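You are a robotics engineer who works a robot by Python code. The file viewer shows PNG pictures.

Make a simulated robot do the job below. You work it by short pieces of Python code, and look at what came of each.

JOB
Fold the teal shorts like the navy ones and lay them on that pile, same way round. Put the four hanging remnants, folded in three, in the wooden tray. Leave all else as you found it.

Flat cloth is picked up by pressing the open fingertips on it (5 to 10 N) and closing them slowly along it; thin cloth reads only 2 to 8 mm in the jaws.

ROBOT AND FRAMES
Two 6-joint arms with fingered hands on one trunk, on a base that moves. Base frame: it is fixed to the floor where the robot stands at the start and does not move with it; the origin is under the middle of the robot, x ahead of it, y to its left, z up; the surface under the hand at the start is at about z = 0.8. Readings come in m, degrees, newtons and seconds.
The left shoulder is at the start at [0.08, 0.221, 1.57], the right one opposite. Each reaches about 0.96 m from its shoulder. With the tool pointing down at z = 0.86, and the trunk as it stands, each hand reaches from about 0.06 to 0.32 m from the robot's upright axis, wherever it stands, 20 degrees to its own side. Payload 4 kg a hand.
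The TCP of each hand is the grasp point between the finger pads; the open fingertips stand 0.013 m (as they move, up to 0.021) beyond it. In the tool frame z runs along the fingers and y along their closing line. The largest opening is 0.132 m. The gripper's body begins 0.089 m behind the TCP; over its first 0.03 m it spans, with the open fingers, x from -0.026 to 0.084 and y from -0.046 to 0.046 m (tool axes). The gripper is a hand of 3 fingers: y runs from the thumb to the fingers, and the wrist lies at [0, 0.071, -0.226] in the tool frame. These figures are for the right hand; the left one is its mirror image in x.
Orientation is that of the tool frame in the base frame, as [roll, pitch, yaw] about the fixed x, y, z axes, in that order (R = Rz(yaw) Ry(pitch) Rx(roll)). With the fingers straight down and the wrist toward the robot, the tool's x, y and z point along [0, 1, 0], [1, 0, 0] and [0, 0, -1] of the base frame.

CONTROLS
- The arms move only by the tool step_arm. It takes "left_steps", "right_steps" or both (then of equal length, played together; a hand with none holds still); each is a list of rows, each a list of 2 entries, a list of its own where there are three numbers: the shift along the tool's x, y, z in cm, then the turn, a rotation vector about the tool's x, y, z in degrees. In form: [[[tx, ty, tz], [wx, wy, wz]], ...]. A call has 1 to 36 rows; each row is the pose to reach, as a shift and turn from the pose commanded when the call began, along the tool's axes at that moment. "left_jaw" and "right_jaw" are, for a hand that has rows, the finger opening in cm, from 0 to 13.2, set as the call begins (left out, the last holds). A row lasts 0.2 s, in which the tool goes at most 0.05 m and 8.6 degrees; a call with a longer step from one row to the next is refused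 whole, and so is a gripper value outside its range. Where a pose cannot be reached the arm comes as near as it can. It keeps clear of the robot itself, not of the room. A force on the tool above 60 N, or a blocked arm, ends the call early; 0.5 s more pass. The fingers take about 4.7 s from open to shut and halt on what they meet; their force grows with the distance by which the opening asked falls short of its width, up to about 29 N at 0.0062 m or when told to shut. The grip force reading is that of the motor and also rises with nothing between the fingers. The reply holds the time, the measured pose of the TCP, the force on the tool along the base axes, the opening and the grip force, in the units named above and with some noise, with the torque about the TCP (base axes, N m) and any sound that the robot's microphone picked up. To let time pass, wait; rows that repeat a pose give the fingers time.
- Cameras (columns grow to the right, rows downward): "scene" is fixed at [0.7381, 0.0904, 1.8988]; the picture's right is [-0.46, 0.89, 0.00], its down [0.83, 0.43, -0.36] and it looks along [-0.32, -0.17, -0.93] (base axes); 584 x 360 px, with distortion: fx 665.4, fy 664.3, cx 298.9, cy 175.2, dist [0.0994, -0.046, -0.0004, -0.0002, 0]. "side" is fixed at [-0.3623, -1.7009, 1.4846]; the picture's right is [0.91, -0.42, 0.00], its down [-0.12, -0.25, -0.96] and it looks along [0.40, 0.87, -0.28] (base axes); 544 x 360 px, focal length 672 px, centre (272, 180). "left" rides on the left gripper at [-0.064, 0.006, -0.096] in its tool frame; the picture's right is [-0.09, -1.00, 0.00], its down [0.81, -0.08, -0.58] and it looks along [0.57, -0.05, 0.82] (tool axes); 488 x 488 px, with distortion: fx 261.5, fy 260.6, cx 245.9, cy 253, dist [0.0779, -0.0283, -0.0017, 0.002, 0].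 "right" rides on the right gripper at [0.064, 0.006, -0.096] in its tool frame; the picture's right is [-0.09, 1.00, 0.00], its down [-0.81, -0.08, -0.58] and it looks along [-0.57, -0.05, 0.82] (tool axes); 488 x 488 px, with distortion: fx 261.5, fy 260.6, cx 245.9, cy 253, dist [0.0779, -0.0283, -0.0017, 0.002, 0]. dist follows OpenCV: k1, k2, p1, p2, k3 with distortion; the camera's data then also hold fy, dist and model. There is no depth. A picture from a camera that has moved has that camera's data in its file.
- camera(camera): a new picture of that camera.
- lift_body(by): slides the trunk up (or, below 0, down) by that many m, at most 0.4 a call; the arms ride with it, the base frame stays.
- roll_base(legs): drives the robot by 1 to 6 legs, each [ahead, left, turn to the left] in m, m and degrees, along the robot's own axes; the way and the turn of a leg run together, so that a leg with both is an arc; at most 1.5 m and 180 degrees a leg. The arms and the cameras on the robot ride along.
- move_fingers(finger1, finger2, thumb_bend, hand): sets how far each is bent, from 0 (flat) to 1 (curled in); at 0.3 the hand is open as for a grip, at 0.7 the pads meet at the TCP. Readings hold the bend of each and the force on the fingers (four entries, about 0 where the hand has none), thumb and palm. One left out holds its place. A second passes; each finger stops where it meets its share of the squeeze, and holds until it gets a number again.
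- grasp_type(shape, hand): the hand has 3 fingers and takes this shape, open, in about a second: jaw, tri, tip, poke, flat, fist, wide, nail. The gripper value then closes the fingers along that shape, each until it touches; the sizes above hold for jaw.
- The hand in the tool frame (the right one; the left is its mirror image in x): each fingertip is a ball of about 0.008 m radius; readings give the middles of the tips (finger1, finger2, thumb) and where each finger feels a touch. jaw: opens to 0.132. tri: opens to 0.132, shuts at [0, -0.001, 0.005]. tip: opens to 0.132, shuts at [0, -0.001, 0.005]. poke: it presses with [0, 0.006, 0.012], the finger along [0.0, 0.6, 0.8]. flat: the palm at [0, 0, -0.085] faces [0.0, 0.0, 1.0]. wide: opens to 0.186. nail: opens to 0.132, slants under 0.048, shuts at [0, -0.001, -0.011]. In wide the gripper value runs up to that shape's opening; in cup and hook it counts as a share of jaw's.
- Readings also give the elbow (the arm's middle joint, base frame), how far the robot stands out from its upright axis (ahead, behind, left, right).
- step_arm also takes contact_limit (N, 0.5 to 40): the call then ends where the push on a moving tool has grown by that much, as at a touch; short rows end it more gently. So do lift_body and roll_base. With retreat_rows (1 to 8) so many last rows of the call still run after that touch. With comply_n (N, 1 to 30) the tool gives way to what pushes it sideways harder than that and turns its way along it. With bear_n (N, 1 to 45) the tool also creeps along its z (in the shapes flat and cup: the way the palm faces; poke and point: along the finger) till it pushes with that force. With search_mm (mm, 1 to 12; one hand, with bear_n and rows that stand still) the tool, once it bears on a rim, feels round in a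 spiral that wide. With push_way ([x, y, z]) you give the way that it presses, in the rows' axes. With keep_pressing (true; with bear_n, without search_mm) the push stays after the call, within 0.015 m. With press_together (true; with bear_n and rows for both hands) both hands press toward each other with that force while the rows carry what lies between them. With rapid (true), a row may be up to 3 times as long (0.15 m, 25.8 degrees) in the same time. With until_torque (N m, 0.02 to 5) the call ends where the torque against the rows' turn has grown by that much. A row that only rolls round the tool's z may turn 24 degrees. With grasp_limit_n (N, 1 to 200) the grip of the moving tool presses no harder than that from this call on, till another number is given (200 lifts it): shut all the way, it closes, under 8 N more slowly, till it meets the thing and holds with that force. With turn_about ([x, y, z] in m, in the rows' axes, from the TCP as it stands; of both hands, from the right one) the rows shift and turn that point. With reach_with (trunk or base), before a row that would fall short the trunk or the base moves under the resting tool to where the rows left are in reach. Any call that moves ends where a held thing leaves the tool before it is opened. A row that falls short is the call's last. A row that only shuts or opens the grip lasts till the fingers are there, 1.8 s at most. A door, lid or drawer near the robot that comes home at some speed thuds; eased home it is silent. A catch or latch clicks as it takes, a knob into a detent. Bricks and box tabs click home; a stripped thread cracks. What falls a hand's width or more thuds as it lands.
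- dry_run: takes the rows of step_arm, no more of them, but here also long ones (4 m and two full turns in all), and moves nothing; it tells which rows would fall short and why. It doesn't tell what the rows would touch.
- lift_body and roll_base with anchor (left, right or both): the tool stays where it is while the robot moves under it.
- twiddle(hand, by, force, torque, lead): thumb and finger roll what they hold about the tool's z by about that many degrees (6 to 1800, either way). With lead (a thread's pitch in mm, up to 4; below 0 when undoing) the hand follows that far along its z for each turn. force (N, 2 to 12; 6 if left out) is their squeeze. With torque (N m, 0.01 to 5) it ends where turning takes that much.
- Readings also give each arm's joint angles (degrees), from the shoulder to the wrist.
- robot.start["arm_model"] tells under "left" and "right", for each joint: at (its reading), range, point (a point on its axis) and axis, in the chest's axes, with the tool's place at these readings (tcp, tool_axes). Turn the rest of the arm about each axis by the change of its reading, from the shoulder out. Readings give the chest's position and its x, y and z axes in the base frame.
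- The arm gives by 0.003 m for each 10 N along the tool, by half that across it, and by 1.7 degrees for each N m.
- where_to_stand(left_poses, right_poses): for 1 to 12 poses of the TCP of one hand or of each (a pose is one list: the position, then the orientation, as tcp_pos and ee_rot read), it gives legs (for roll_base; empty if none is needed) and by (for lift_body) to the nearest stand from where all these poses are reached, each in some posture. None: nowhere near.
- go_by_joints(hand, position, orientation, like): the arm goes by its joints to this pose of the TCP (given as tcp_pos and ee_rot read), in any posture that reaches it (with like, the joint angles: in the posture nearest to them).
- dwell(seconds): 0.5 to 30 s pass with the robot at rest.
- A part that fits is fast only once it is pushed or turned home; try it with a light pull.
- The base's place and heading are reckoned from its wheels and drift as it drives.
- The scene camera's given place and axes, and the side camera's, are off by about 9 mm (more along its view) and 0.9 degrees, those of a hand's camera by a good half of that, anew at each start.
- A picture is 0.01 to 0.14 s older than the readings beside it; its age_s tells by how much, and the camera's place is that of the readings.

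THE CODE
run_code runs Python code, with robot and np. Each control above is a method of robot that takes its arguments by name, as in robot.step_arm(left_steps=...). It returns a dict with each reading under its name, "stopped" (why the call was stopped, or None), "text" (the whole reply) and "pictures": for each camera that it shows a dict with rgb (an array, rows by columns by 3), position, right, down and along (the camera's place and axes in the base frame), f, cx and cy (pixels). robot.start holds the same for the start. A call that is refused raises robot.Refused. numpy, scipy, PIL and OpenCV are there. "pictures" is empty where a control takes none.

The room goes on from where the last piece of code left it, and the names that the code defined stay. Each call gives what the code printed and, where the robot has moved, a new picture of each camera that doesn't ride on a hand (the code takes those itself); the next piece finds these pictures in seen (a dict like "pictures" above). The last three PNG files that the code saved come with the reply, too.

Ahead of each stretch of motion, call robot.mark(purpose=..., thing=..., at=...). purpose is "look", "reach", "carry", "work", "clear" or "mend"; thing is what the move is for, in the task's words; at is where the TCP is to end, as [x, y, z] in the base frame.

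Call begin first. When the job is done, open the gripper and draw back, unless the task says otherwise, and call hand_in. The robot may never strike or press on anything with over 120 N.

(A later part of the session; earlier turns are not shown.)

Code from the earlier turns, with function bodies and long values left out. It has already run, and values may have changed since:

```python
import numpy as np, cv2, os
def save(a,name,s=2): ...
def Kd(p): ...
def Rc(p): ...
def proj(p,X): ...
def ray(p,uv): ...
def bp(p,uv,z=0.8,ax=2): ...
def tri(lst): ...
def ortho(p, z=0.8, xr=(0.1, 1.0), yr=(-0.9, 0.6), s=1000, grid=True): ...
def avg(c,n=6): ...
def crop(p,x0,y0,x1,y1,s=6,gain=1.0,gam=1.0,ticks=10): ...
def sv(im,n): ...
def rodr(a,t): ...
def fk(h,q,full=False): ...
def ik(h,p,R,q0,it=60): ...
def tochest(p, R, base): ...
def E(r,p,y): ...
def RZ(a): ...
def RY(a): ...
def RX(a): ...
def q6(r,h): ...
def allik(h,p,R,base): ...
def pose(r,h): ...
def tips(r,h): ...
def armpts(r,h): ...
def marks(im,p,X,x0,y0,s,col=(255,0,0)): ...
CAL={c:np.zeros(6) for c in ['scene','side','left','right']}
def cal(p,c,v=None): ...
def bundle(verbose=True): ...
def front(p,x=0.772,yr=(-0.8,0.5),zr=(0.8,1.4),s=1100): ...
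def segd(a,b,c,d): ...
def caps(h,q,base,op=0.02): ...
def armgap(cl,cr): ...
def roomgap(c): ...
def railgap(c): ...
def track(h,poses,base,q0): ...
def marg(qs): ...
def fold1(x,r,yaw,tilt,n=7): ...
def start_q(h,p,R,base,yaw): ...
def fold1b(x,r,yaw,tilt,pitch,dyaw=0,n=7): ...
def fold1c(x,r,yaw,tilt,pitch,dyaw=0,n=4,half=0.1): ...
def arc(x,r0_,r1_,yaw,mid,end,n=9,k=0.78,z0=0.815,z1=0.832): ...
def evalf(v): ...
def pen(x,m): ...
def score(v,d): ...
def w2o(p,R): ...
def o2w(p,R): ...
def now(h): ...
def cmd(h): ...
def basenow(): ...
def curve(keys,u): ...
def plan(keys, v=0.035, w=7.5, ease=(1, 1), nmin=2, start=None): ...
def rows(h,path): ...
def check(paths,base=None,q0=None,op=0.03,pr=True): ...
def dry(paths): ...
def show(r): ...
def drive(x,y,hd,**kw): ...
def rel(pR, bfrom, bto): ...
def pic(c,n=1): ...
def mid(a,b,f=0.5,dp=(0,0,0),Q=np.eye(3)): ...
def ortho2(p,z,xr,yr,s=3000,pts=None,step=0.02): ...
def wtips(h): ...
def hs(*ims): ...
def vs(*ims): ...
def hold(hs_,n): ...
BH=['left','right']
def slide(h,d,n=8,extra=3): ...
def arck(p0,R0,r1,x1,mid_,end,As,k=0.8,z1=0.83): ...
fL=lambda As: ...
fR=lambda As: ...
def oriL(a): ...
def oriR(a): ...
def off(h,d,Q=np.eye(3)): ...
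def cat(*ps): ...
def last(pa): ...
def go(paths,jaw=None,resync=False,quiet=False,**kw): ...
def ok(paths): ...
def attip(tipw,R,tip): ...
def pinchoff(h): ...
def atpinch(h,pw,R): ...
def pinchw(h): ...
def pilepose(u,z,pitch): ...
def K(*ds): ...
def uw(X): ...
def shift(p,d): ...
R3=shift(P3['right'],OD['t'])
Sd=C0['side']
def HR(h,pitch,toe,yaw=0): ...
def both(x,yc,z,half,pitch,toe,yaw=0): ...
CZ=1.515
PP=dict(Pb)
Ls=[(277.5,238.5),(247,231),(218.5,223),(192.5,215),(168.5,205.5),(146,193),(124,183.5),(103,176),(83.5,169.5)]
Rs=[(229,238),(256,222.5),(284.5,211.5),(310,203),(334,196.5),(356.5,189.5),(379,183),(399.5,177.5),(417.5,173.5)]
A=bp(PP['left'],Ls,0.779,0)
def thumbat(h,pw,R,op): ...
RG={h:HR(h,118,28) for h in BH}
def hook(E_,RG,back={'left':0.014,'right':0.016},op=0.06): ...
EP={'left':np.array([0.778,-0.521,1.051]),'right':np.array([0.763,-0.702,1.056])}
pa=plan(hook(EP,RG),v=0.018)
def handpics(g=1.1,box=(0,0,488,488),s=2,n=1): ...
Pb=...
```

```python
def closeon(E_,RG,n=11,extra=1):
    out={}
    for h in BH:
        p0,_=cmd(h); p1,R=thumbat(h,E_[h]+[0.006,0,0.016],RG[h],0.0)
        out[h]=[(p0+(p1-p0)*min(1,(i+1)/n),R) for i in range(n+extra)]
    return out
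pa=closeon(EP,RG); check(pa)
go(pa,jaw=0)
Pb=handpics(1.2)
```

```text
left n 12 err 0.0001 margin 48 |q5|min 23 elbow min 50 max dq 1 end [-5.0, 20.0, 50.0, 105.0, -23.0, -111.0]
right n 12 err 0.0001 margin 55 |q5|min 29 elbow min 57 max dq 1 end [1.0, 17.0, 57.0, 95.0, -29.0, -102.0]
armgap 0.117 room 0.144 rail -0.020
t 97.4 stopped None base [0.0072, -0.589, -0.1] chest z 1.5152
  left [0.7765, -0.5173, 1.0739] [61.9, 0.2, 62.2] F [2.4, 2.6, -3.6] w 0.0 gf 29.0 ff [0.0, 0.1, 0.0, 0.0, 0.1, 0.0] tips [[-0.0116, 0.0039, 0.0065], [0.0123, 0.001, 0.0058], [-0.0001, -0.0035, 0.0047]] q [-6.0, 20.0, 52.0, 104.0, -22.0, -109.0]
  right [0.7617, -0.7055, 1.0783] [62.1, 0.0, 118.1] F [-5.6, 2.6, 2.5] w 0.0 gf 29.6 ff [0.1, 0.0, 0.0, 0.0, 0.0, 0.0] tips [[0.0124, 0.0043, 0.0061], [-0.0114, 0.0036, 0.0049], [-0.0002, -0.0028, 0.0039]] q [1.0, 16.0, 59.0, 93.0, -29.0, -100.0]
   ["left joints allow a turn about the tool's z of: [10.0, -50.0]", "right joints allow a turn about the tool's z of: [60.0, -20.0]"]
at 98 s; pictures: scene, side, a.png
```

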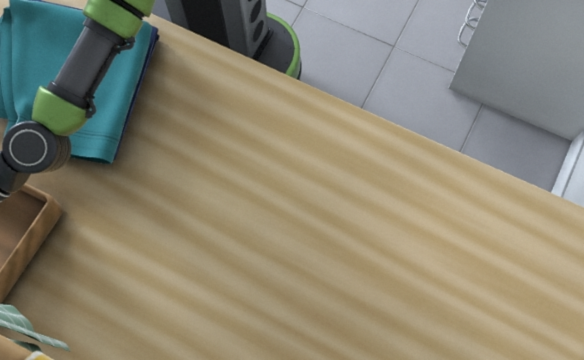

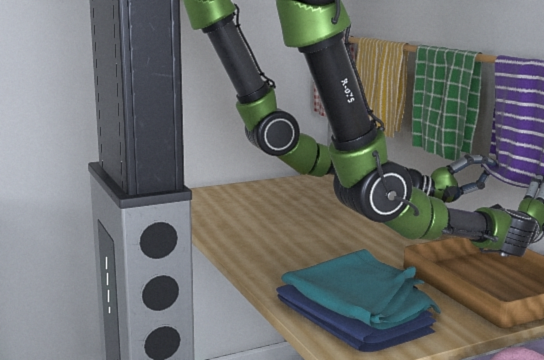

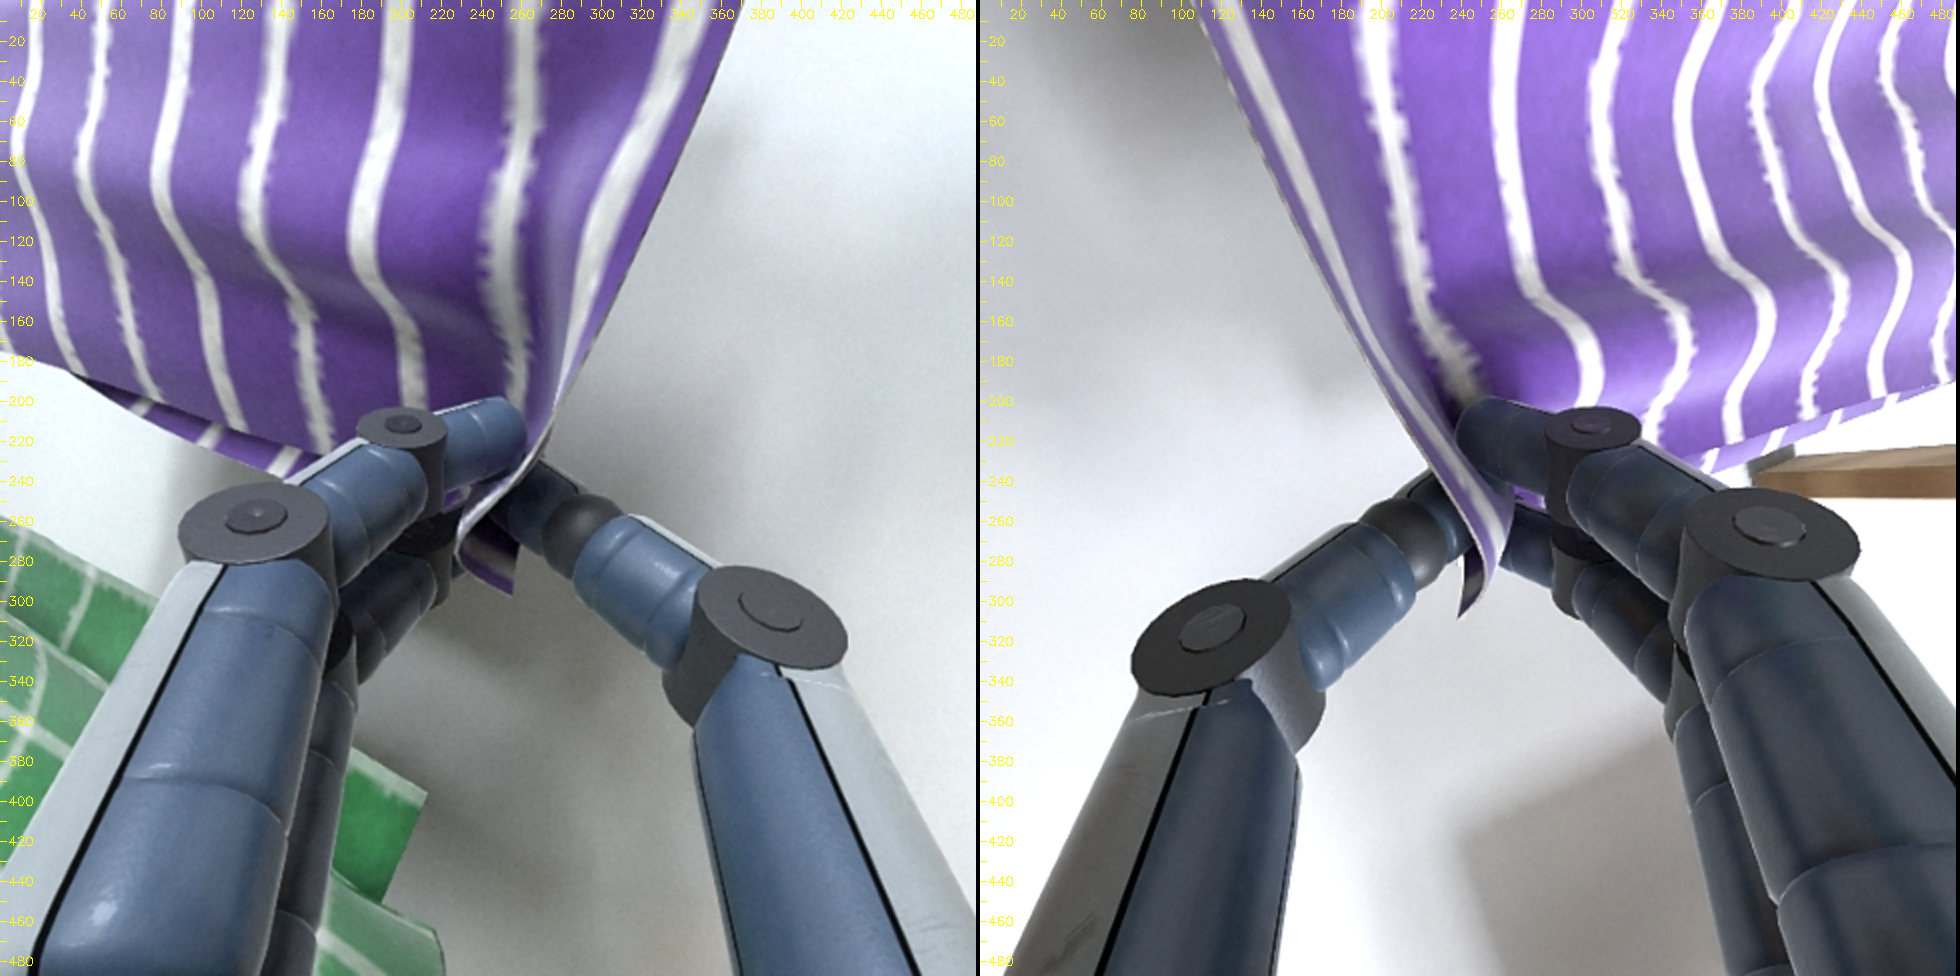

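```python
yc=-0.611
pa=plan(K(both(0.68,yc,1.12,0.096,112,26),both(0.61,yc,1.27,0.097,106,20),both(0.585,yc,1.42,0.097,108,16)),v=0.04); Q=check(pa)
if ok(pa):
    robot.mark(purpose='carry',thing='purple remnant',at=[0.33,-0.51,1.42])
    go(pa,quiet=True)
    b=basenow(); drive(-0.235,b[1],0)
    Pb=handpics(1.1)
```

```text
left n 13 err 0.0001 margin 2 |q5|min 21 elbow min 56 max dq 23 end [-18.0, 4.0, 145.0, -2.0, -81.0, 1.0]
right n 13 err 0.0001 margin 1 |q5|min 28 elbow min 61 max dq 16 end [-7.0, 3.0, 146.0, 9.0, -82.0, -5.0]
armgap 0.075 room 0.158 rail -0.020
t 103.7 stopped None base [-0.2437, -0.593, 0.4] chest z 1.5152
  left [0.3312, -0.5154, 1.4205] [71.9, 0.0, 73.9] F [2.6, 2.6, -2.5] w 0.0 gf 28.7 ff [0.1, 0.1, 0.1, 0.0, 0.0, 0.0] tips [[-0.0116, 0.0039, 0.0065], [0.0123, 0.0013, 0.0049], [-0.0001, -0.0035, 0.0047]] q [-18.0, 4.0, 145.0, -2.0, -81.0, 1.0]
  right [0.3338, -0.7087, 1.4196] [71.9, 0.0, 106.4] F [-5.7, 1.9, 1.8] w 0.0 gf 28.9 ff [0.0, 0.1, 0.0, 0.0, 0.0, 0.0] tips [[0.0124, 0.0043, 0.0061], [-0.0114, 0.0036, 0.0049], [0.0, -0.0023, 0.004]] q [-7.0, 3.0, 147.0, 8.0, -82.0, -5.0]
at 105 s; pictures: scene, side, a.png
```

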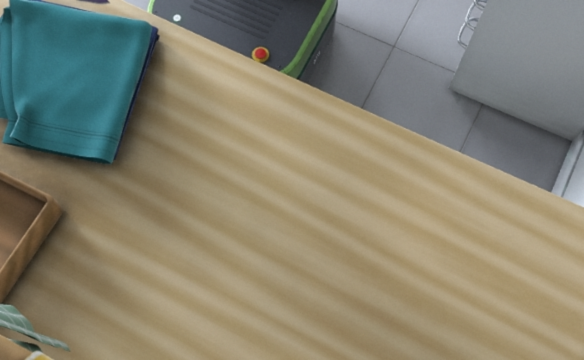

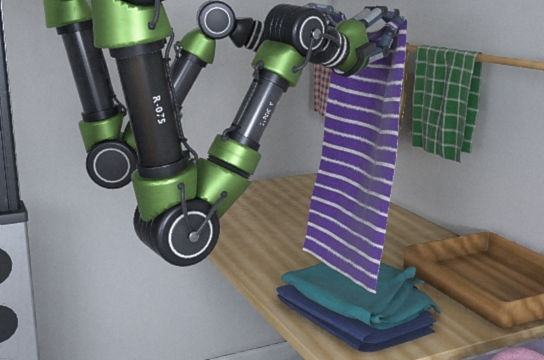

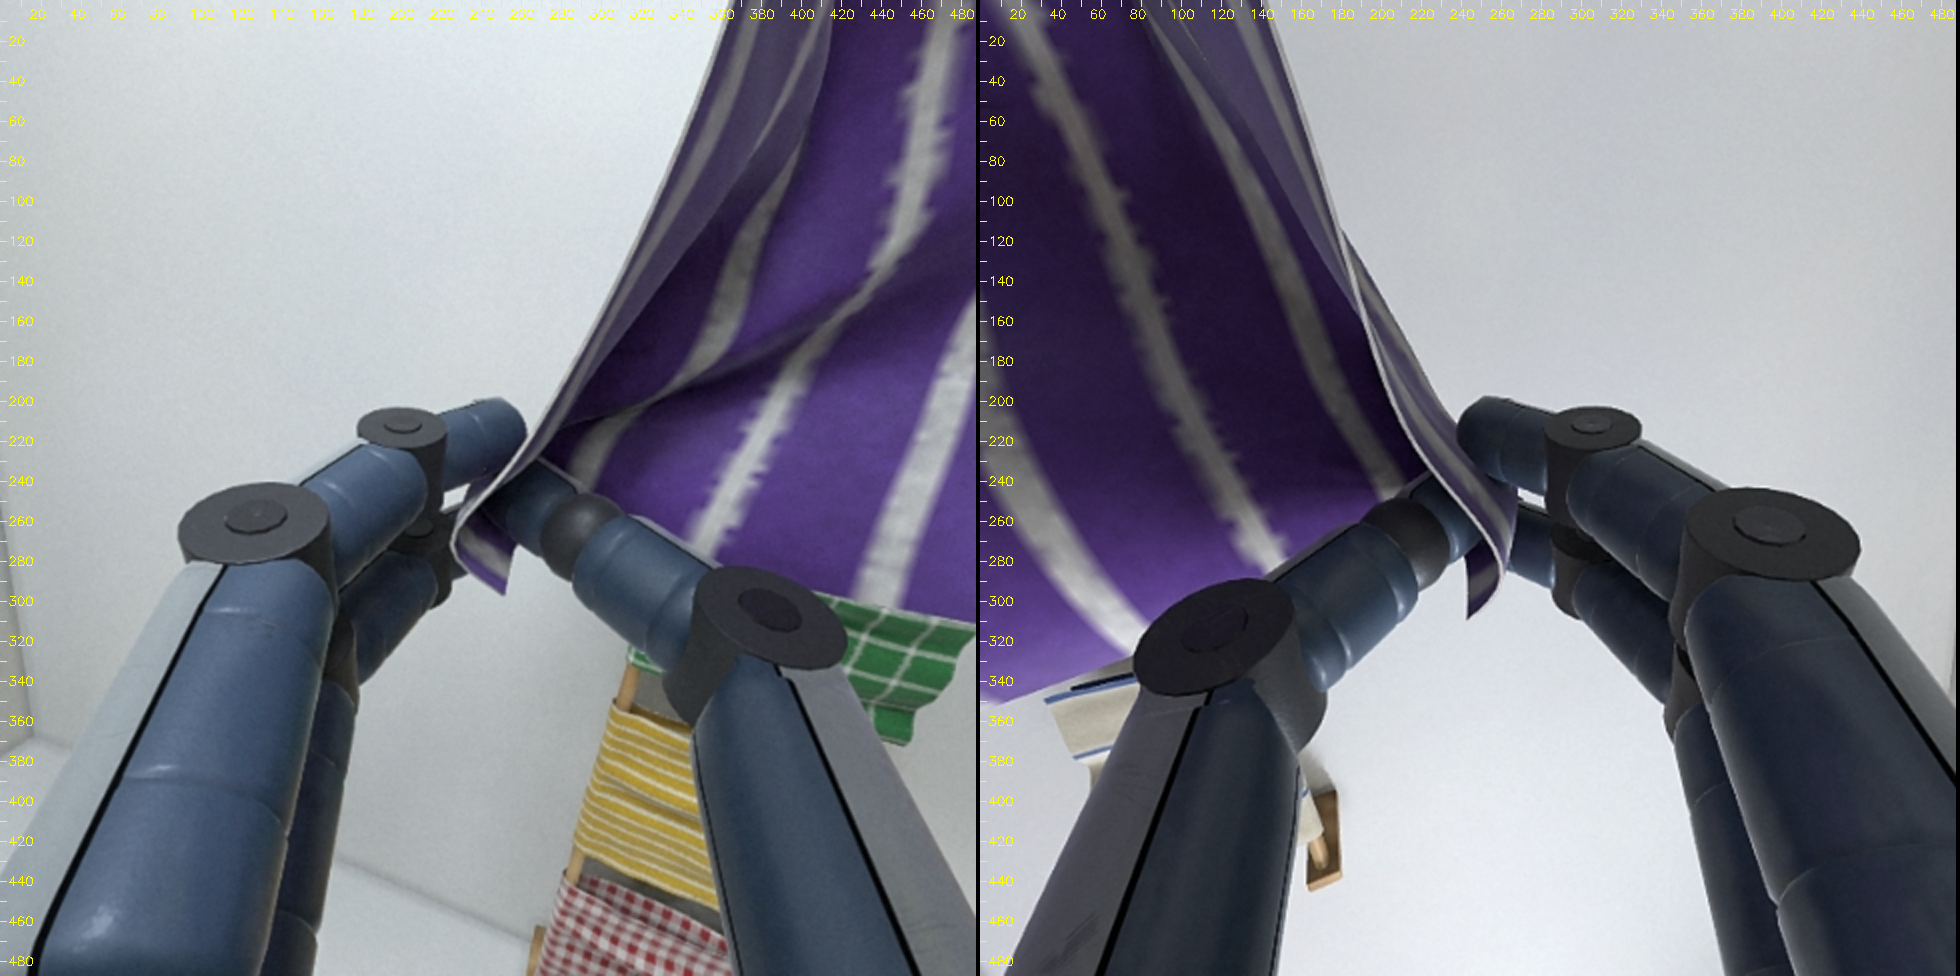

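```python
Ps=pic('side',3); sv(crop(Ps,280,0,430,310,4,1.3),'a.png')
B5=(-0.075,-0.24,0,CZ); ycl=-0.225
s={h:rel(cmd(h),basenow(),B5) for h in BH}; print(s['left'][0],s['right'][0])
def layk(yc,half=0.097,yaw=0):
    return K(both(0.66,yc,1.385,half,98,14),both(0.715,yc,1.325,half,90,14),both(0.60,yc,1.19,half,76,12),both(0.40,yc,1.0,half,58,10),both(0.225,yc,0.838,half,42,8))
pa=plan(layk(ycl),start=s,v=0.04); Q=check(pa,B5)
```

```text
[ 0.49139305 -0.17135246  1.4203    ] [ 0.49264351 -0.36466591  1.4194    ]
left n 26 err 0.0000 margin 4 |q5|min 74 elbow min 103 max dq 8 end [-38.0, -32.0, 107.0, -1.0, -74.0, 30.0]
right n 26 err 0.0000 margin 3 |q5|min 75 elbow min 102 max dq 8 end [-46.0, -29.0, 106.0, -1.0, -75.0, 38.0]
armgap 0.032 room 0.077 rail 0.021
at 107 s; pictures: a.png
```

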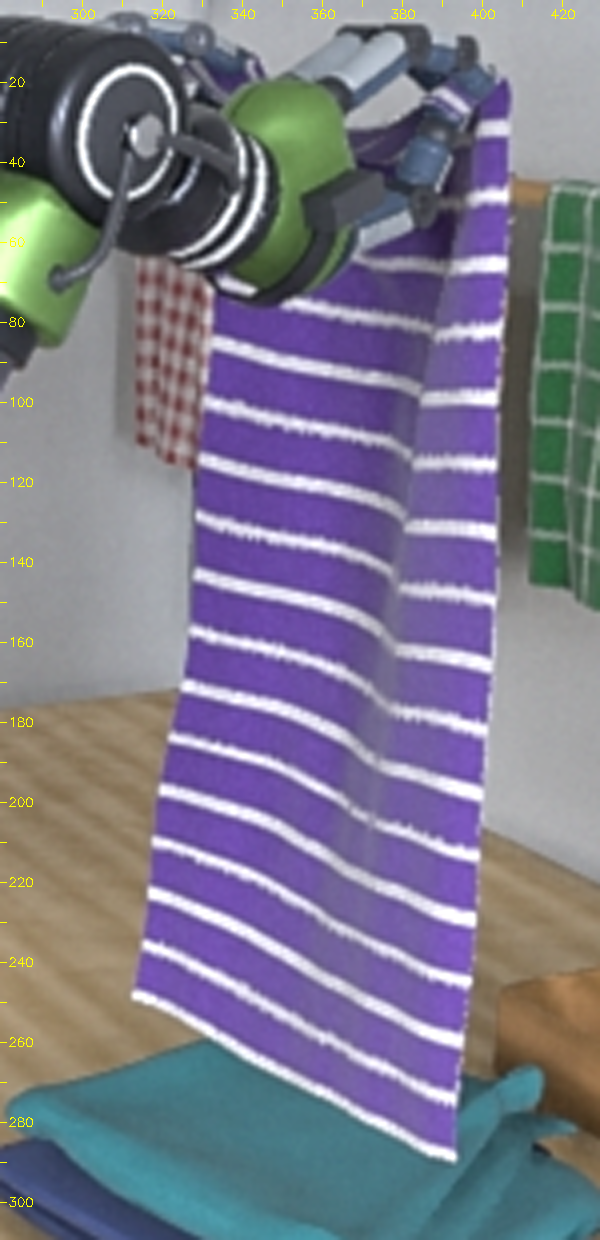

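```python
robot.mark(purpose='carry',thing='purple remnant',at=[0.225,-0.128,0.838])
drive(*B5[:3])
pa=plan(layk(ycl),v=0.036); Q=check(pa)
if ok(pa):
    go(pa)
    Pb=handpics(1.1)
    sv(ortho2(Pb['scene'],0.803,(0.15,0.85),(-0.5,0.1),1400,step=0.05,pts=np.vstack([wtips('left'),wtips('right')])),'b.png')
    sv(marks(crop(Pb['side'],170,150,450,310,5,1.4),Pb['side'],np.vstack([wtips('left'),wtips('right')]),170,150,5),'c.png')
```

```text
t 109.6 stopped None base [-0.083, -0.2483, -0.4] chest z 1.5151
  left [0.492, -0.1685, 1.4199] [71.9, 0.2, 73.5] F [3.1, 2.5, -2.2] w 0.0 gf 29.2 ff [0.0, 0.1, 0.1, 0.1, 0.0, 0.0] tips [[-0.0116, 0.0039, 0.0065], [0.0123, 0.0013, 0.0049], [-0.0001, -0.0035, 0.0047]] q [-18.0, 4.0, 146.0, -2.0, -81.0, 1.0]
  right [0.4933, -0.3617, 1.4196] [71.9, 0.1, 105.9] F [-5.7, 2.4, 2.5] w 0.0 gf 29.6 ff [0.0, 0.0, 0.1, 0.0, 0.0, 0.0] tips [[0.0124, 0.0043, 0.0061], [-0.0114, 0.0036, 0.0049], [0.0, -0.0023, 0.004]] q [-7.0, 2.0, 147.0, 9.0, -82.0, -5.0]
left n 29 err 0.0000 margin 3 |q5|min 73 elbow min 104 max dq 7 end [-37.0, -33.0, 107.0, -1.0, -73.0, 30.0]
right n 29 err 0.0000 margin 3 |q5|min 75 elbow min 102 max dq 7 end [-47.0, -29.0, 105.0, -1.0, -75.0, 39.0]
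armgap 0.032 room 0.077 rail 0.023
t 117.1 stopped None base [-0.083, -0.2483, -0.4] chest z 1.5152
  left [0.2249, -0.1294, 0.8381] [138.0, -0.3, 81.8] F [2.9, 1.3, 0.7] w 0.0 gf 29.2 ff [0.0, 0.1, 0.0, 0.0, 0.1, 0.0] tips [[-0.0132, 0.0049, 0.0054], [0.0118, 0.002, 0.0064], [0.0002, -0.0024, 0.0031]] q [-38.0, -32.0, 107.0, -1.0, -74.0, 30.0]
  right [0.2246, -0.3245, 0.8372] [137.7, -0.1, 98.1] F [-2.5, -0.1, 1.7] w 0.0 gf 29.0 ff [0.0, 0.0, 0.0, 0.0, 0.0, 0.0] tips [[0.0115, 0.0057, 0.0072], [-0.0116, 0.0053, 0.0051], [0.0001, -0.0008, 0.0031]] q [-45.0, -29.0, 106.0, -1.0, -74.0, 37.0]
   ["left joints allow a turn about the tool's z of: [210.0, -110.0]", "right joints allow a turn about the tool's z of: [100.0, -230.0]"]
at 117 s; pictures: scene, side, a.png, b.png, c.png
```

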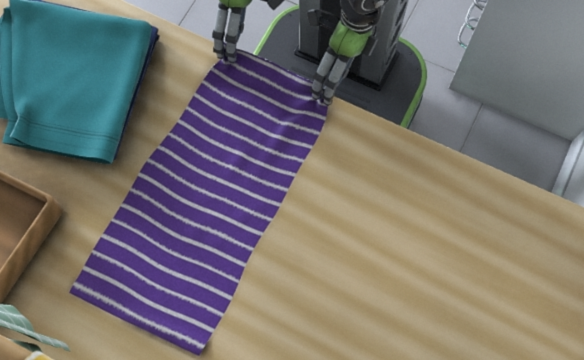

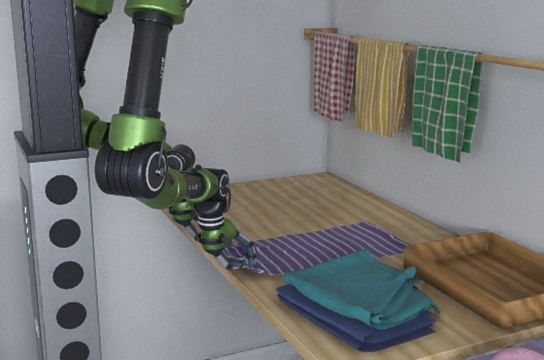

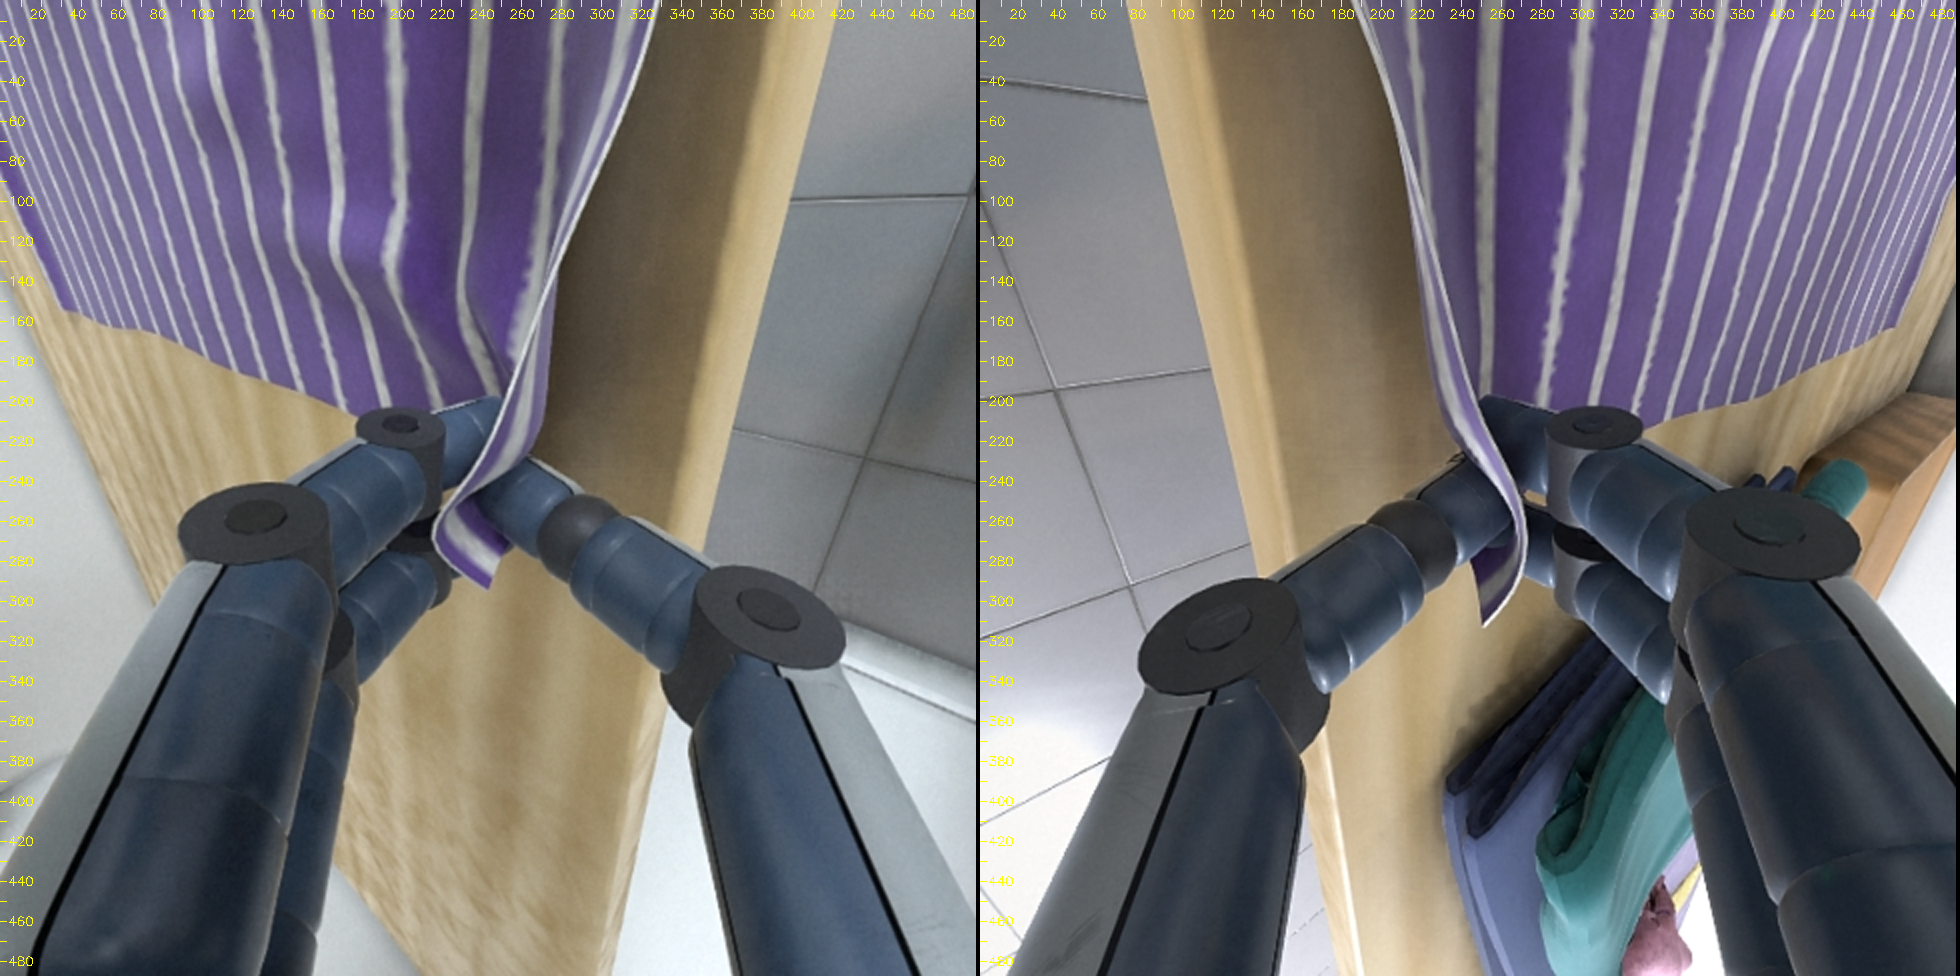

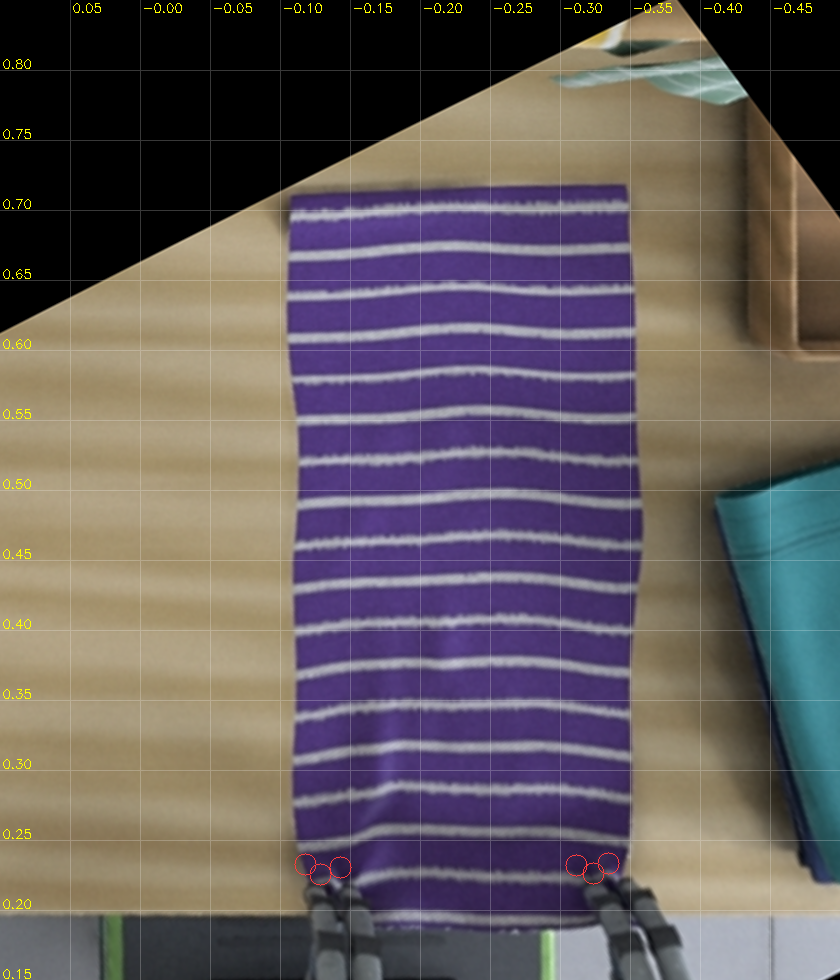

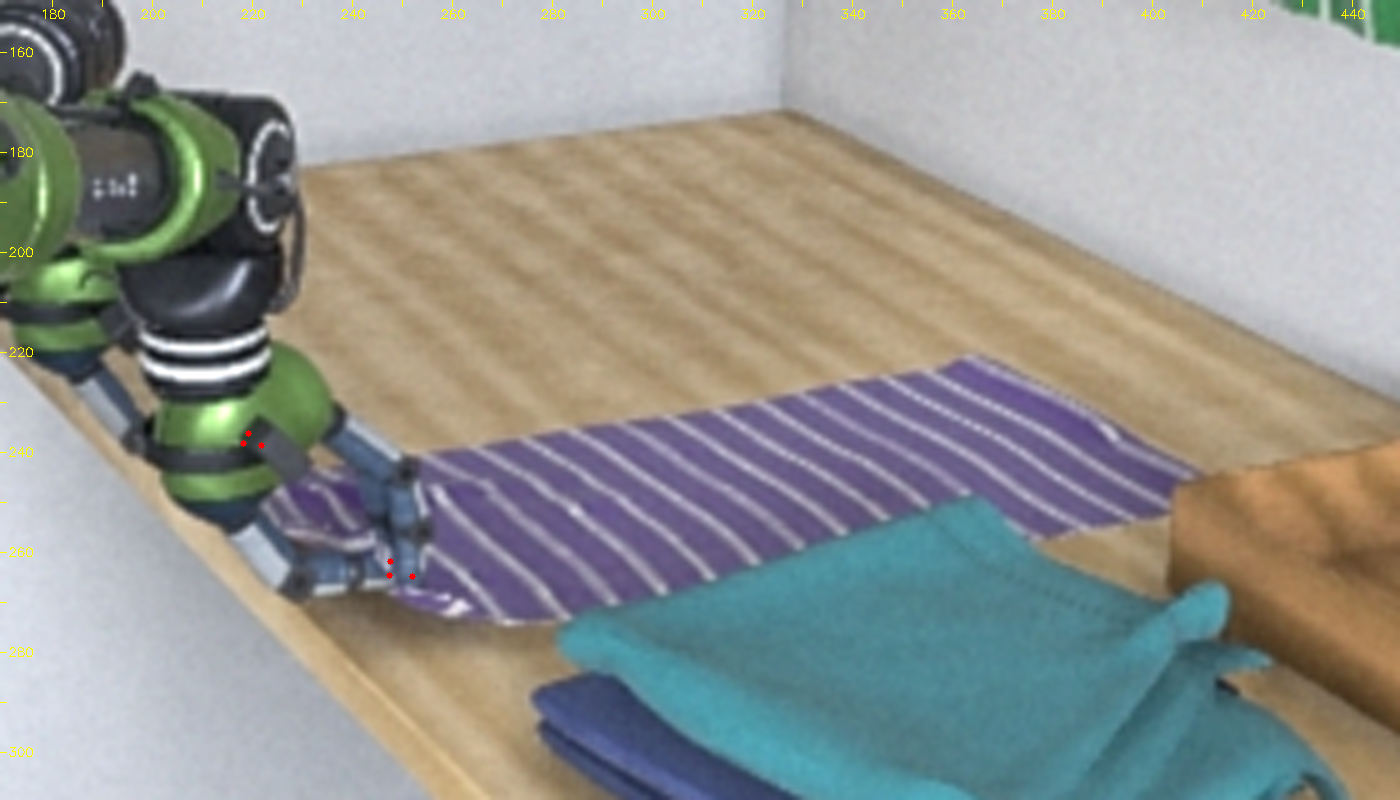

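```python
def release_to(kk,back=0.016,n=6,v=0.03):
    a={}
    for h in BH:
        p,R=cmd(h); f=R[:,2].copy(); f[2]=0; f/=np.linalg.norm(f)
        a[h]=[(p+(np.array([0,0,0.008])-f*back)*(i+1)/n,R) for i in range(n)]
    s=last(a); up={h:(s[h][0]+[0.006,0,0.035],s[h][1]) for h in BH}
    b=plan(K(up,*kk),start=s,v=v,w=7,ease=(0,1)); return cat(a,b)
xr0=0.363; yr0=-0.231
pa=release_to([both(0.30,yr0,0.875,0.097,26,4),both(xr0-0.002,yr0,0.85,0.097,9,0)]); Q=check(pa,op=0.04)
pb=plan(K(both(xr0,yr0,0.815,0.097,0,0)),start=last(pa)); check(pb,None,{h:Q[h][-1] for h in BH})
if ok(pa):
    robot.mark(purpose='reach',thing='purple remnant',at=[xr0,yr0+0.097,0.815])
    go(pa,jaw=4)
    Pb=handpics(1.1)
    box=((0.18,0.48),(-0.39,-0.07))
    o=[ortho2(Pb[c],0.802,*box,2000,step=0.02) for c in ['left','scene','right']]
    sv(hs(*o),'b.png')
```

```text
left n 14 err 0.0062 margin 0 |q5|min 73 elbow min 82 max dq 9 end [-16.0, 4.0, 82.0, 9.0, -115.0, 18.0]
right n 14 err 0.0001 margin 0 |q5|min 75 elbow min 80 max dq 9 end [-20.0, 6.0, 80.0, 11.0, -115.0, 21.0]
armgap 0.011 room 0.079 rail 0.308
left n 3 err 0.0069 margin 0 |q5|min 115 elbow min 64 max dq 9 end [-14.0, 12.0, 64.0, 10.0, -115.0, 16.0]
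right n 3 err 0.0001 margin 0 |q5|min 114 elbow min 62 max dq 9 end [-18.0, 14.0, 62.0, 12.0, -114.0, 19.0]
armgap 0.011 room 0.083 rail 0.271
t 120.6 stopped None base [-0.083, -0.2483, -0.4] chest z 1.5152
  left [0.3613, -0.1358, 0.8476] [170.5, -0.1, 89.8] F [0.5, 0.4, 0.3] w 0.0398 gf 0.1 ff [0.1, 0.1, 0.0, 0.0, 0.1, 0.0] tips [[-0.0115, 0.0279, 0.005], [0.0115, 0.0287, 0.0048], [0.0003, -0.03, 0.0041]] q [-16.0, 4.0, 82.0, 9.0, -115.0, 18.0]
  right [0.3611, -0.3304, 0.8499] [170.9, -0.2, 90.0] F [-0.6, 0.2, 0.7] w 0.042 gf 0.0 ff [0.1, 0.0, 0.1, 0.0, 0.1, 0.0] tips [[0.0122, 0.0278, 0.0049], [-0.0118, 0.0281, 0.0051], [0.0003, -0.0292, 0.004]] q [-19.0, 6.0, 81.0, 10.0, -115.0, 20.0]
   ["left joints allow a turn about the tool's z of: [0.0, -150.0]", "right joints allow a turn about the tool's z of: [150.0, 0.0]"]
at 121 s; pictures: scene, side, a.png, b.png
```

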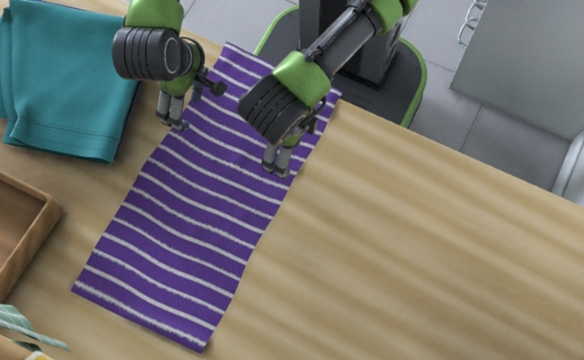

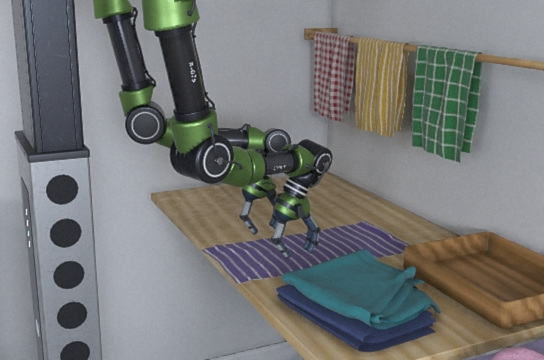

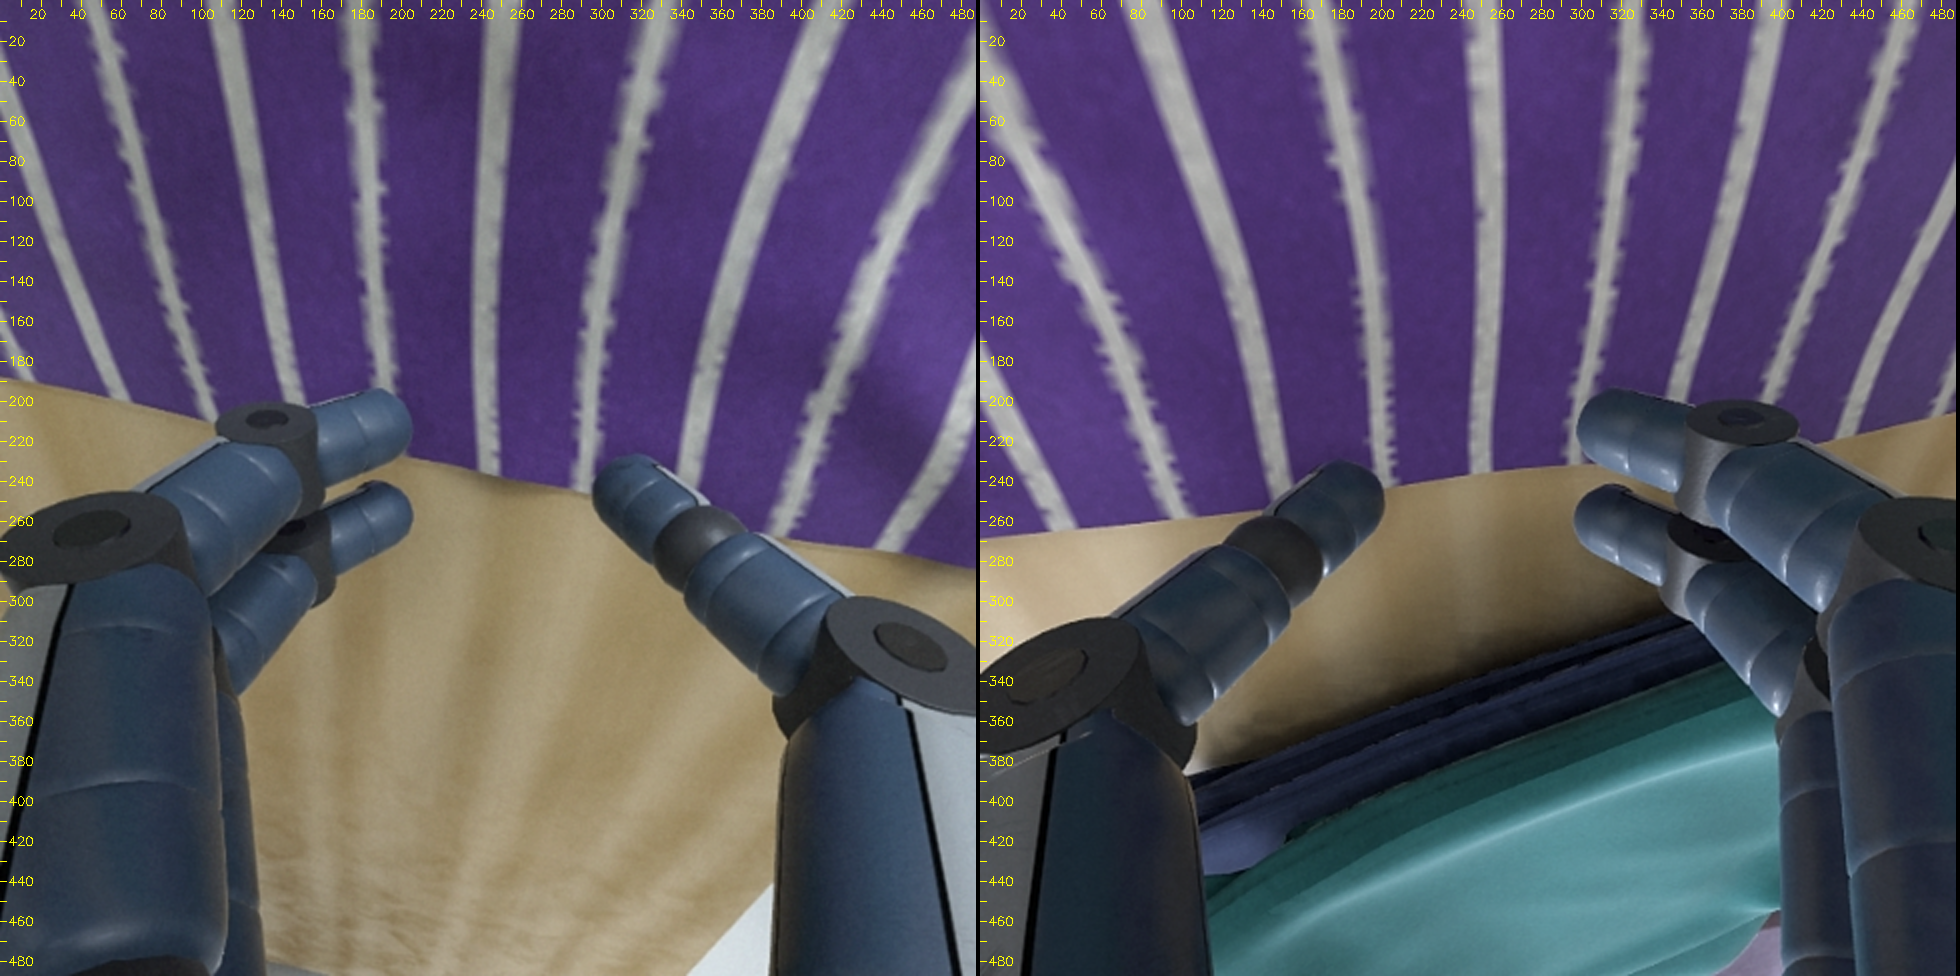

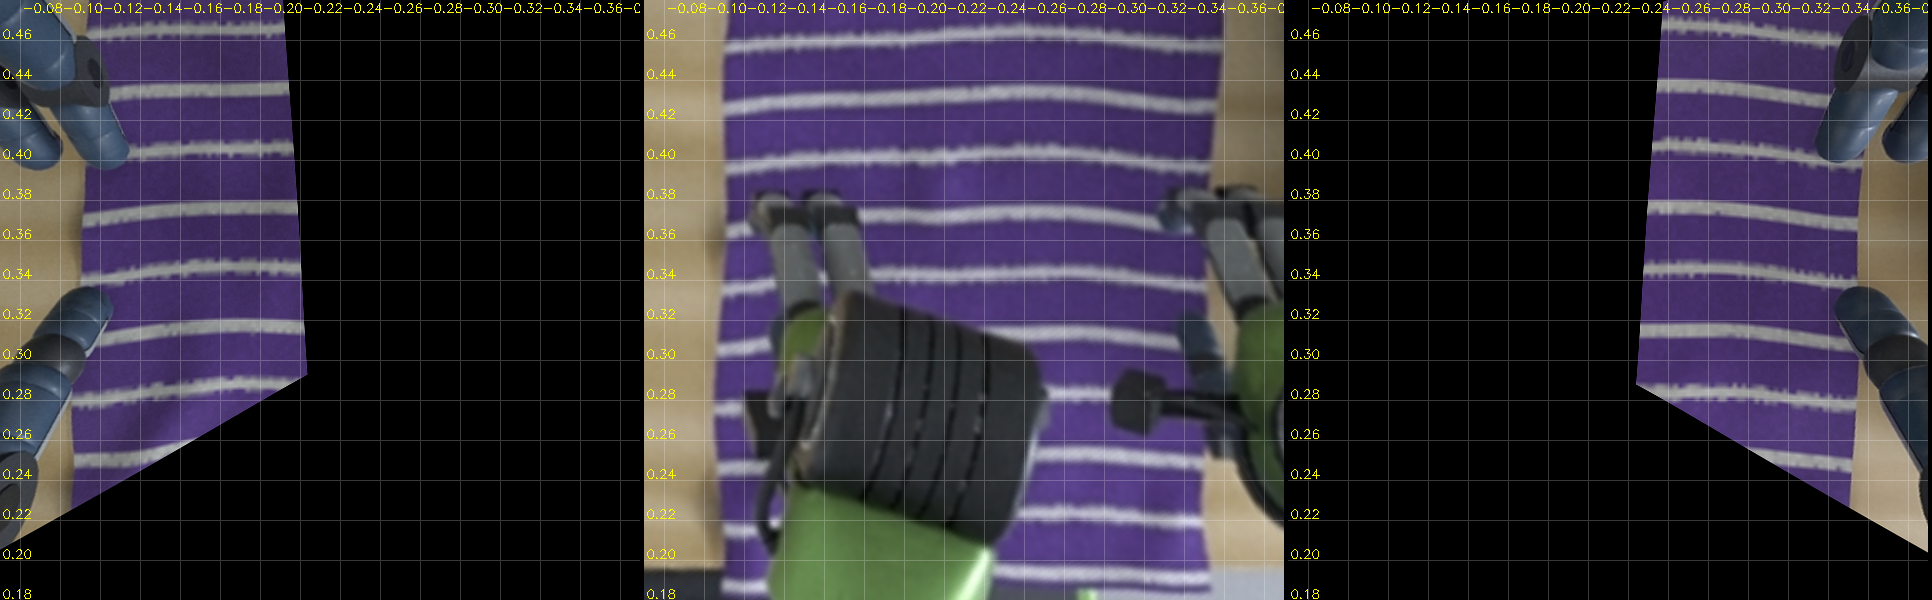

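```python
def ridge(x,yc,half,yaw=0,pitch=2,thing='',n=9):
    pa=plan(K(both(x,yc,0.8195,half,pitch+1,0,yaw),both(x,yc,0.8165,half,pitch,0,yaw)),v=0.02); check(pa,op=0.04)
    assert ok(pa)
    go(pa,quiet=True)
    go(hold(BH,5),bear_n=7,resync=True)
    go(hold(BH,n),jaw=0,bear_n=7,resync=True)
ridge(0.363,-0.2355,0.099)
Pb=handpics(1.1)
sv(crop(Pb['side'],190,190,420,300,6,1.4),'c.png')
```

```text
left n 4 err 0.0049 margin 0 |q5|min 114 elbow min 67 max dq 5 end [-15.0, 11.0, 67.0, 10.0, -114.0, 16.0]
right n 4 err 0.0000 margin 0 |q5|min 114 elbow min 65 max dq 5 end [-18.0, 12.0, 65.0, 11.0, -114.0, 18.0]
armgap 0.012 room 0.084 rail 0.279
t 123.2 stopped None base [-0.083, -0.2483, -0.4] chest z 1.5152
  left [0.3632, -0.1381, 0.8152] [178.3, 0.0, 89.8] F [-0.6, 0.7, 6.8] w 0.0414 gf 0.0 ff [0.0, 0.0, 0.0, 0.0, 0.0, 0.0] tips [[-0.0115, 0.0279, 0.005], [0.0115, 0.0287, 0.0048], [0.0003, -0.03, 0.0041]] q [-16.0, 12.0, 66.0, 10.0, -114.0, 16.0]
  right [0.3633, -0.3368, 0.816] [178.3, -0.2, 90.0] F [-0.9, 0.1, 6.8] w 0.0392 gf 0.2 ff [0.0, 0.1, 0.1, 0.0, 0.1, 0.0] tips [[0.0122, 0.0278, 0.0049], [-0.0118, 0.0281, 0.0051], [0.0003, -0.0292, 0.004]] q [-16.0, 12.0, 65.0, 11.0, -114.0, 17.0]
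   ['left_mean force: [-0.2, 0.89, 5.69]', 'right_mean force: [-0.77, -0.1, 6.44]', "left joints allow a turn about the tool's z of: [190.0, -150.0]", "right joints allow a turn about the tool's z of: [150.0, -190.0]"]
t 127.4 stopped None base [-0.083, -0.2483, -0.4] chest z 1.5153
  left [0.3642, -0.1391, 0.8146] [177.8, 0.0, 89.8] F [1.2, -1.4, 8.3] w 0.0 gf 29.0 ff [0.0, 0.0, 0.1, 0.0, 0.0, 0.1] tips [[-0.0119, 0.002, 0.0048], [0.0121, 0.0011, 0.0039], [0.0004, -0.0065, 0.0034]] q [-16.0, 12.0, 66.0, 10.0, -114.0, 17.0]
  right [0.3639, -0.3363, 0.8146] [177.9, -0.2, 90.0] F [-0.8, 0.4, 8.8] w 0.0 gf 28.8 ff [0.1, 0.0, 0.0, 0.0, 0.0, 0.0] tips [[0.0124, 0.0026, 0.0055], [-0.0123, 0.0018, 0.0048], [-0.0006, -0.0062, 0.0028]] q [-17.0, 12.0, 65.0, 11.0, -113.0, 17.0]
   ['left_mean force: [1.0, -1.92, 6.26]', 'right_mean force: [-0.09, 1.57, 6.0]', "left joints allow a turn about the tool's z of: [190.0, -150.0]", "right joints allow a turn about the tool's z of: [150.0, -190.0]"]
at 127 s; pictures: scene, side, a.png, c.png
```

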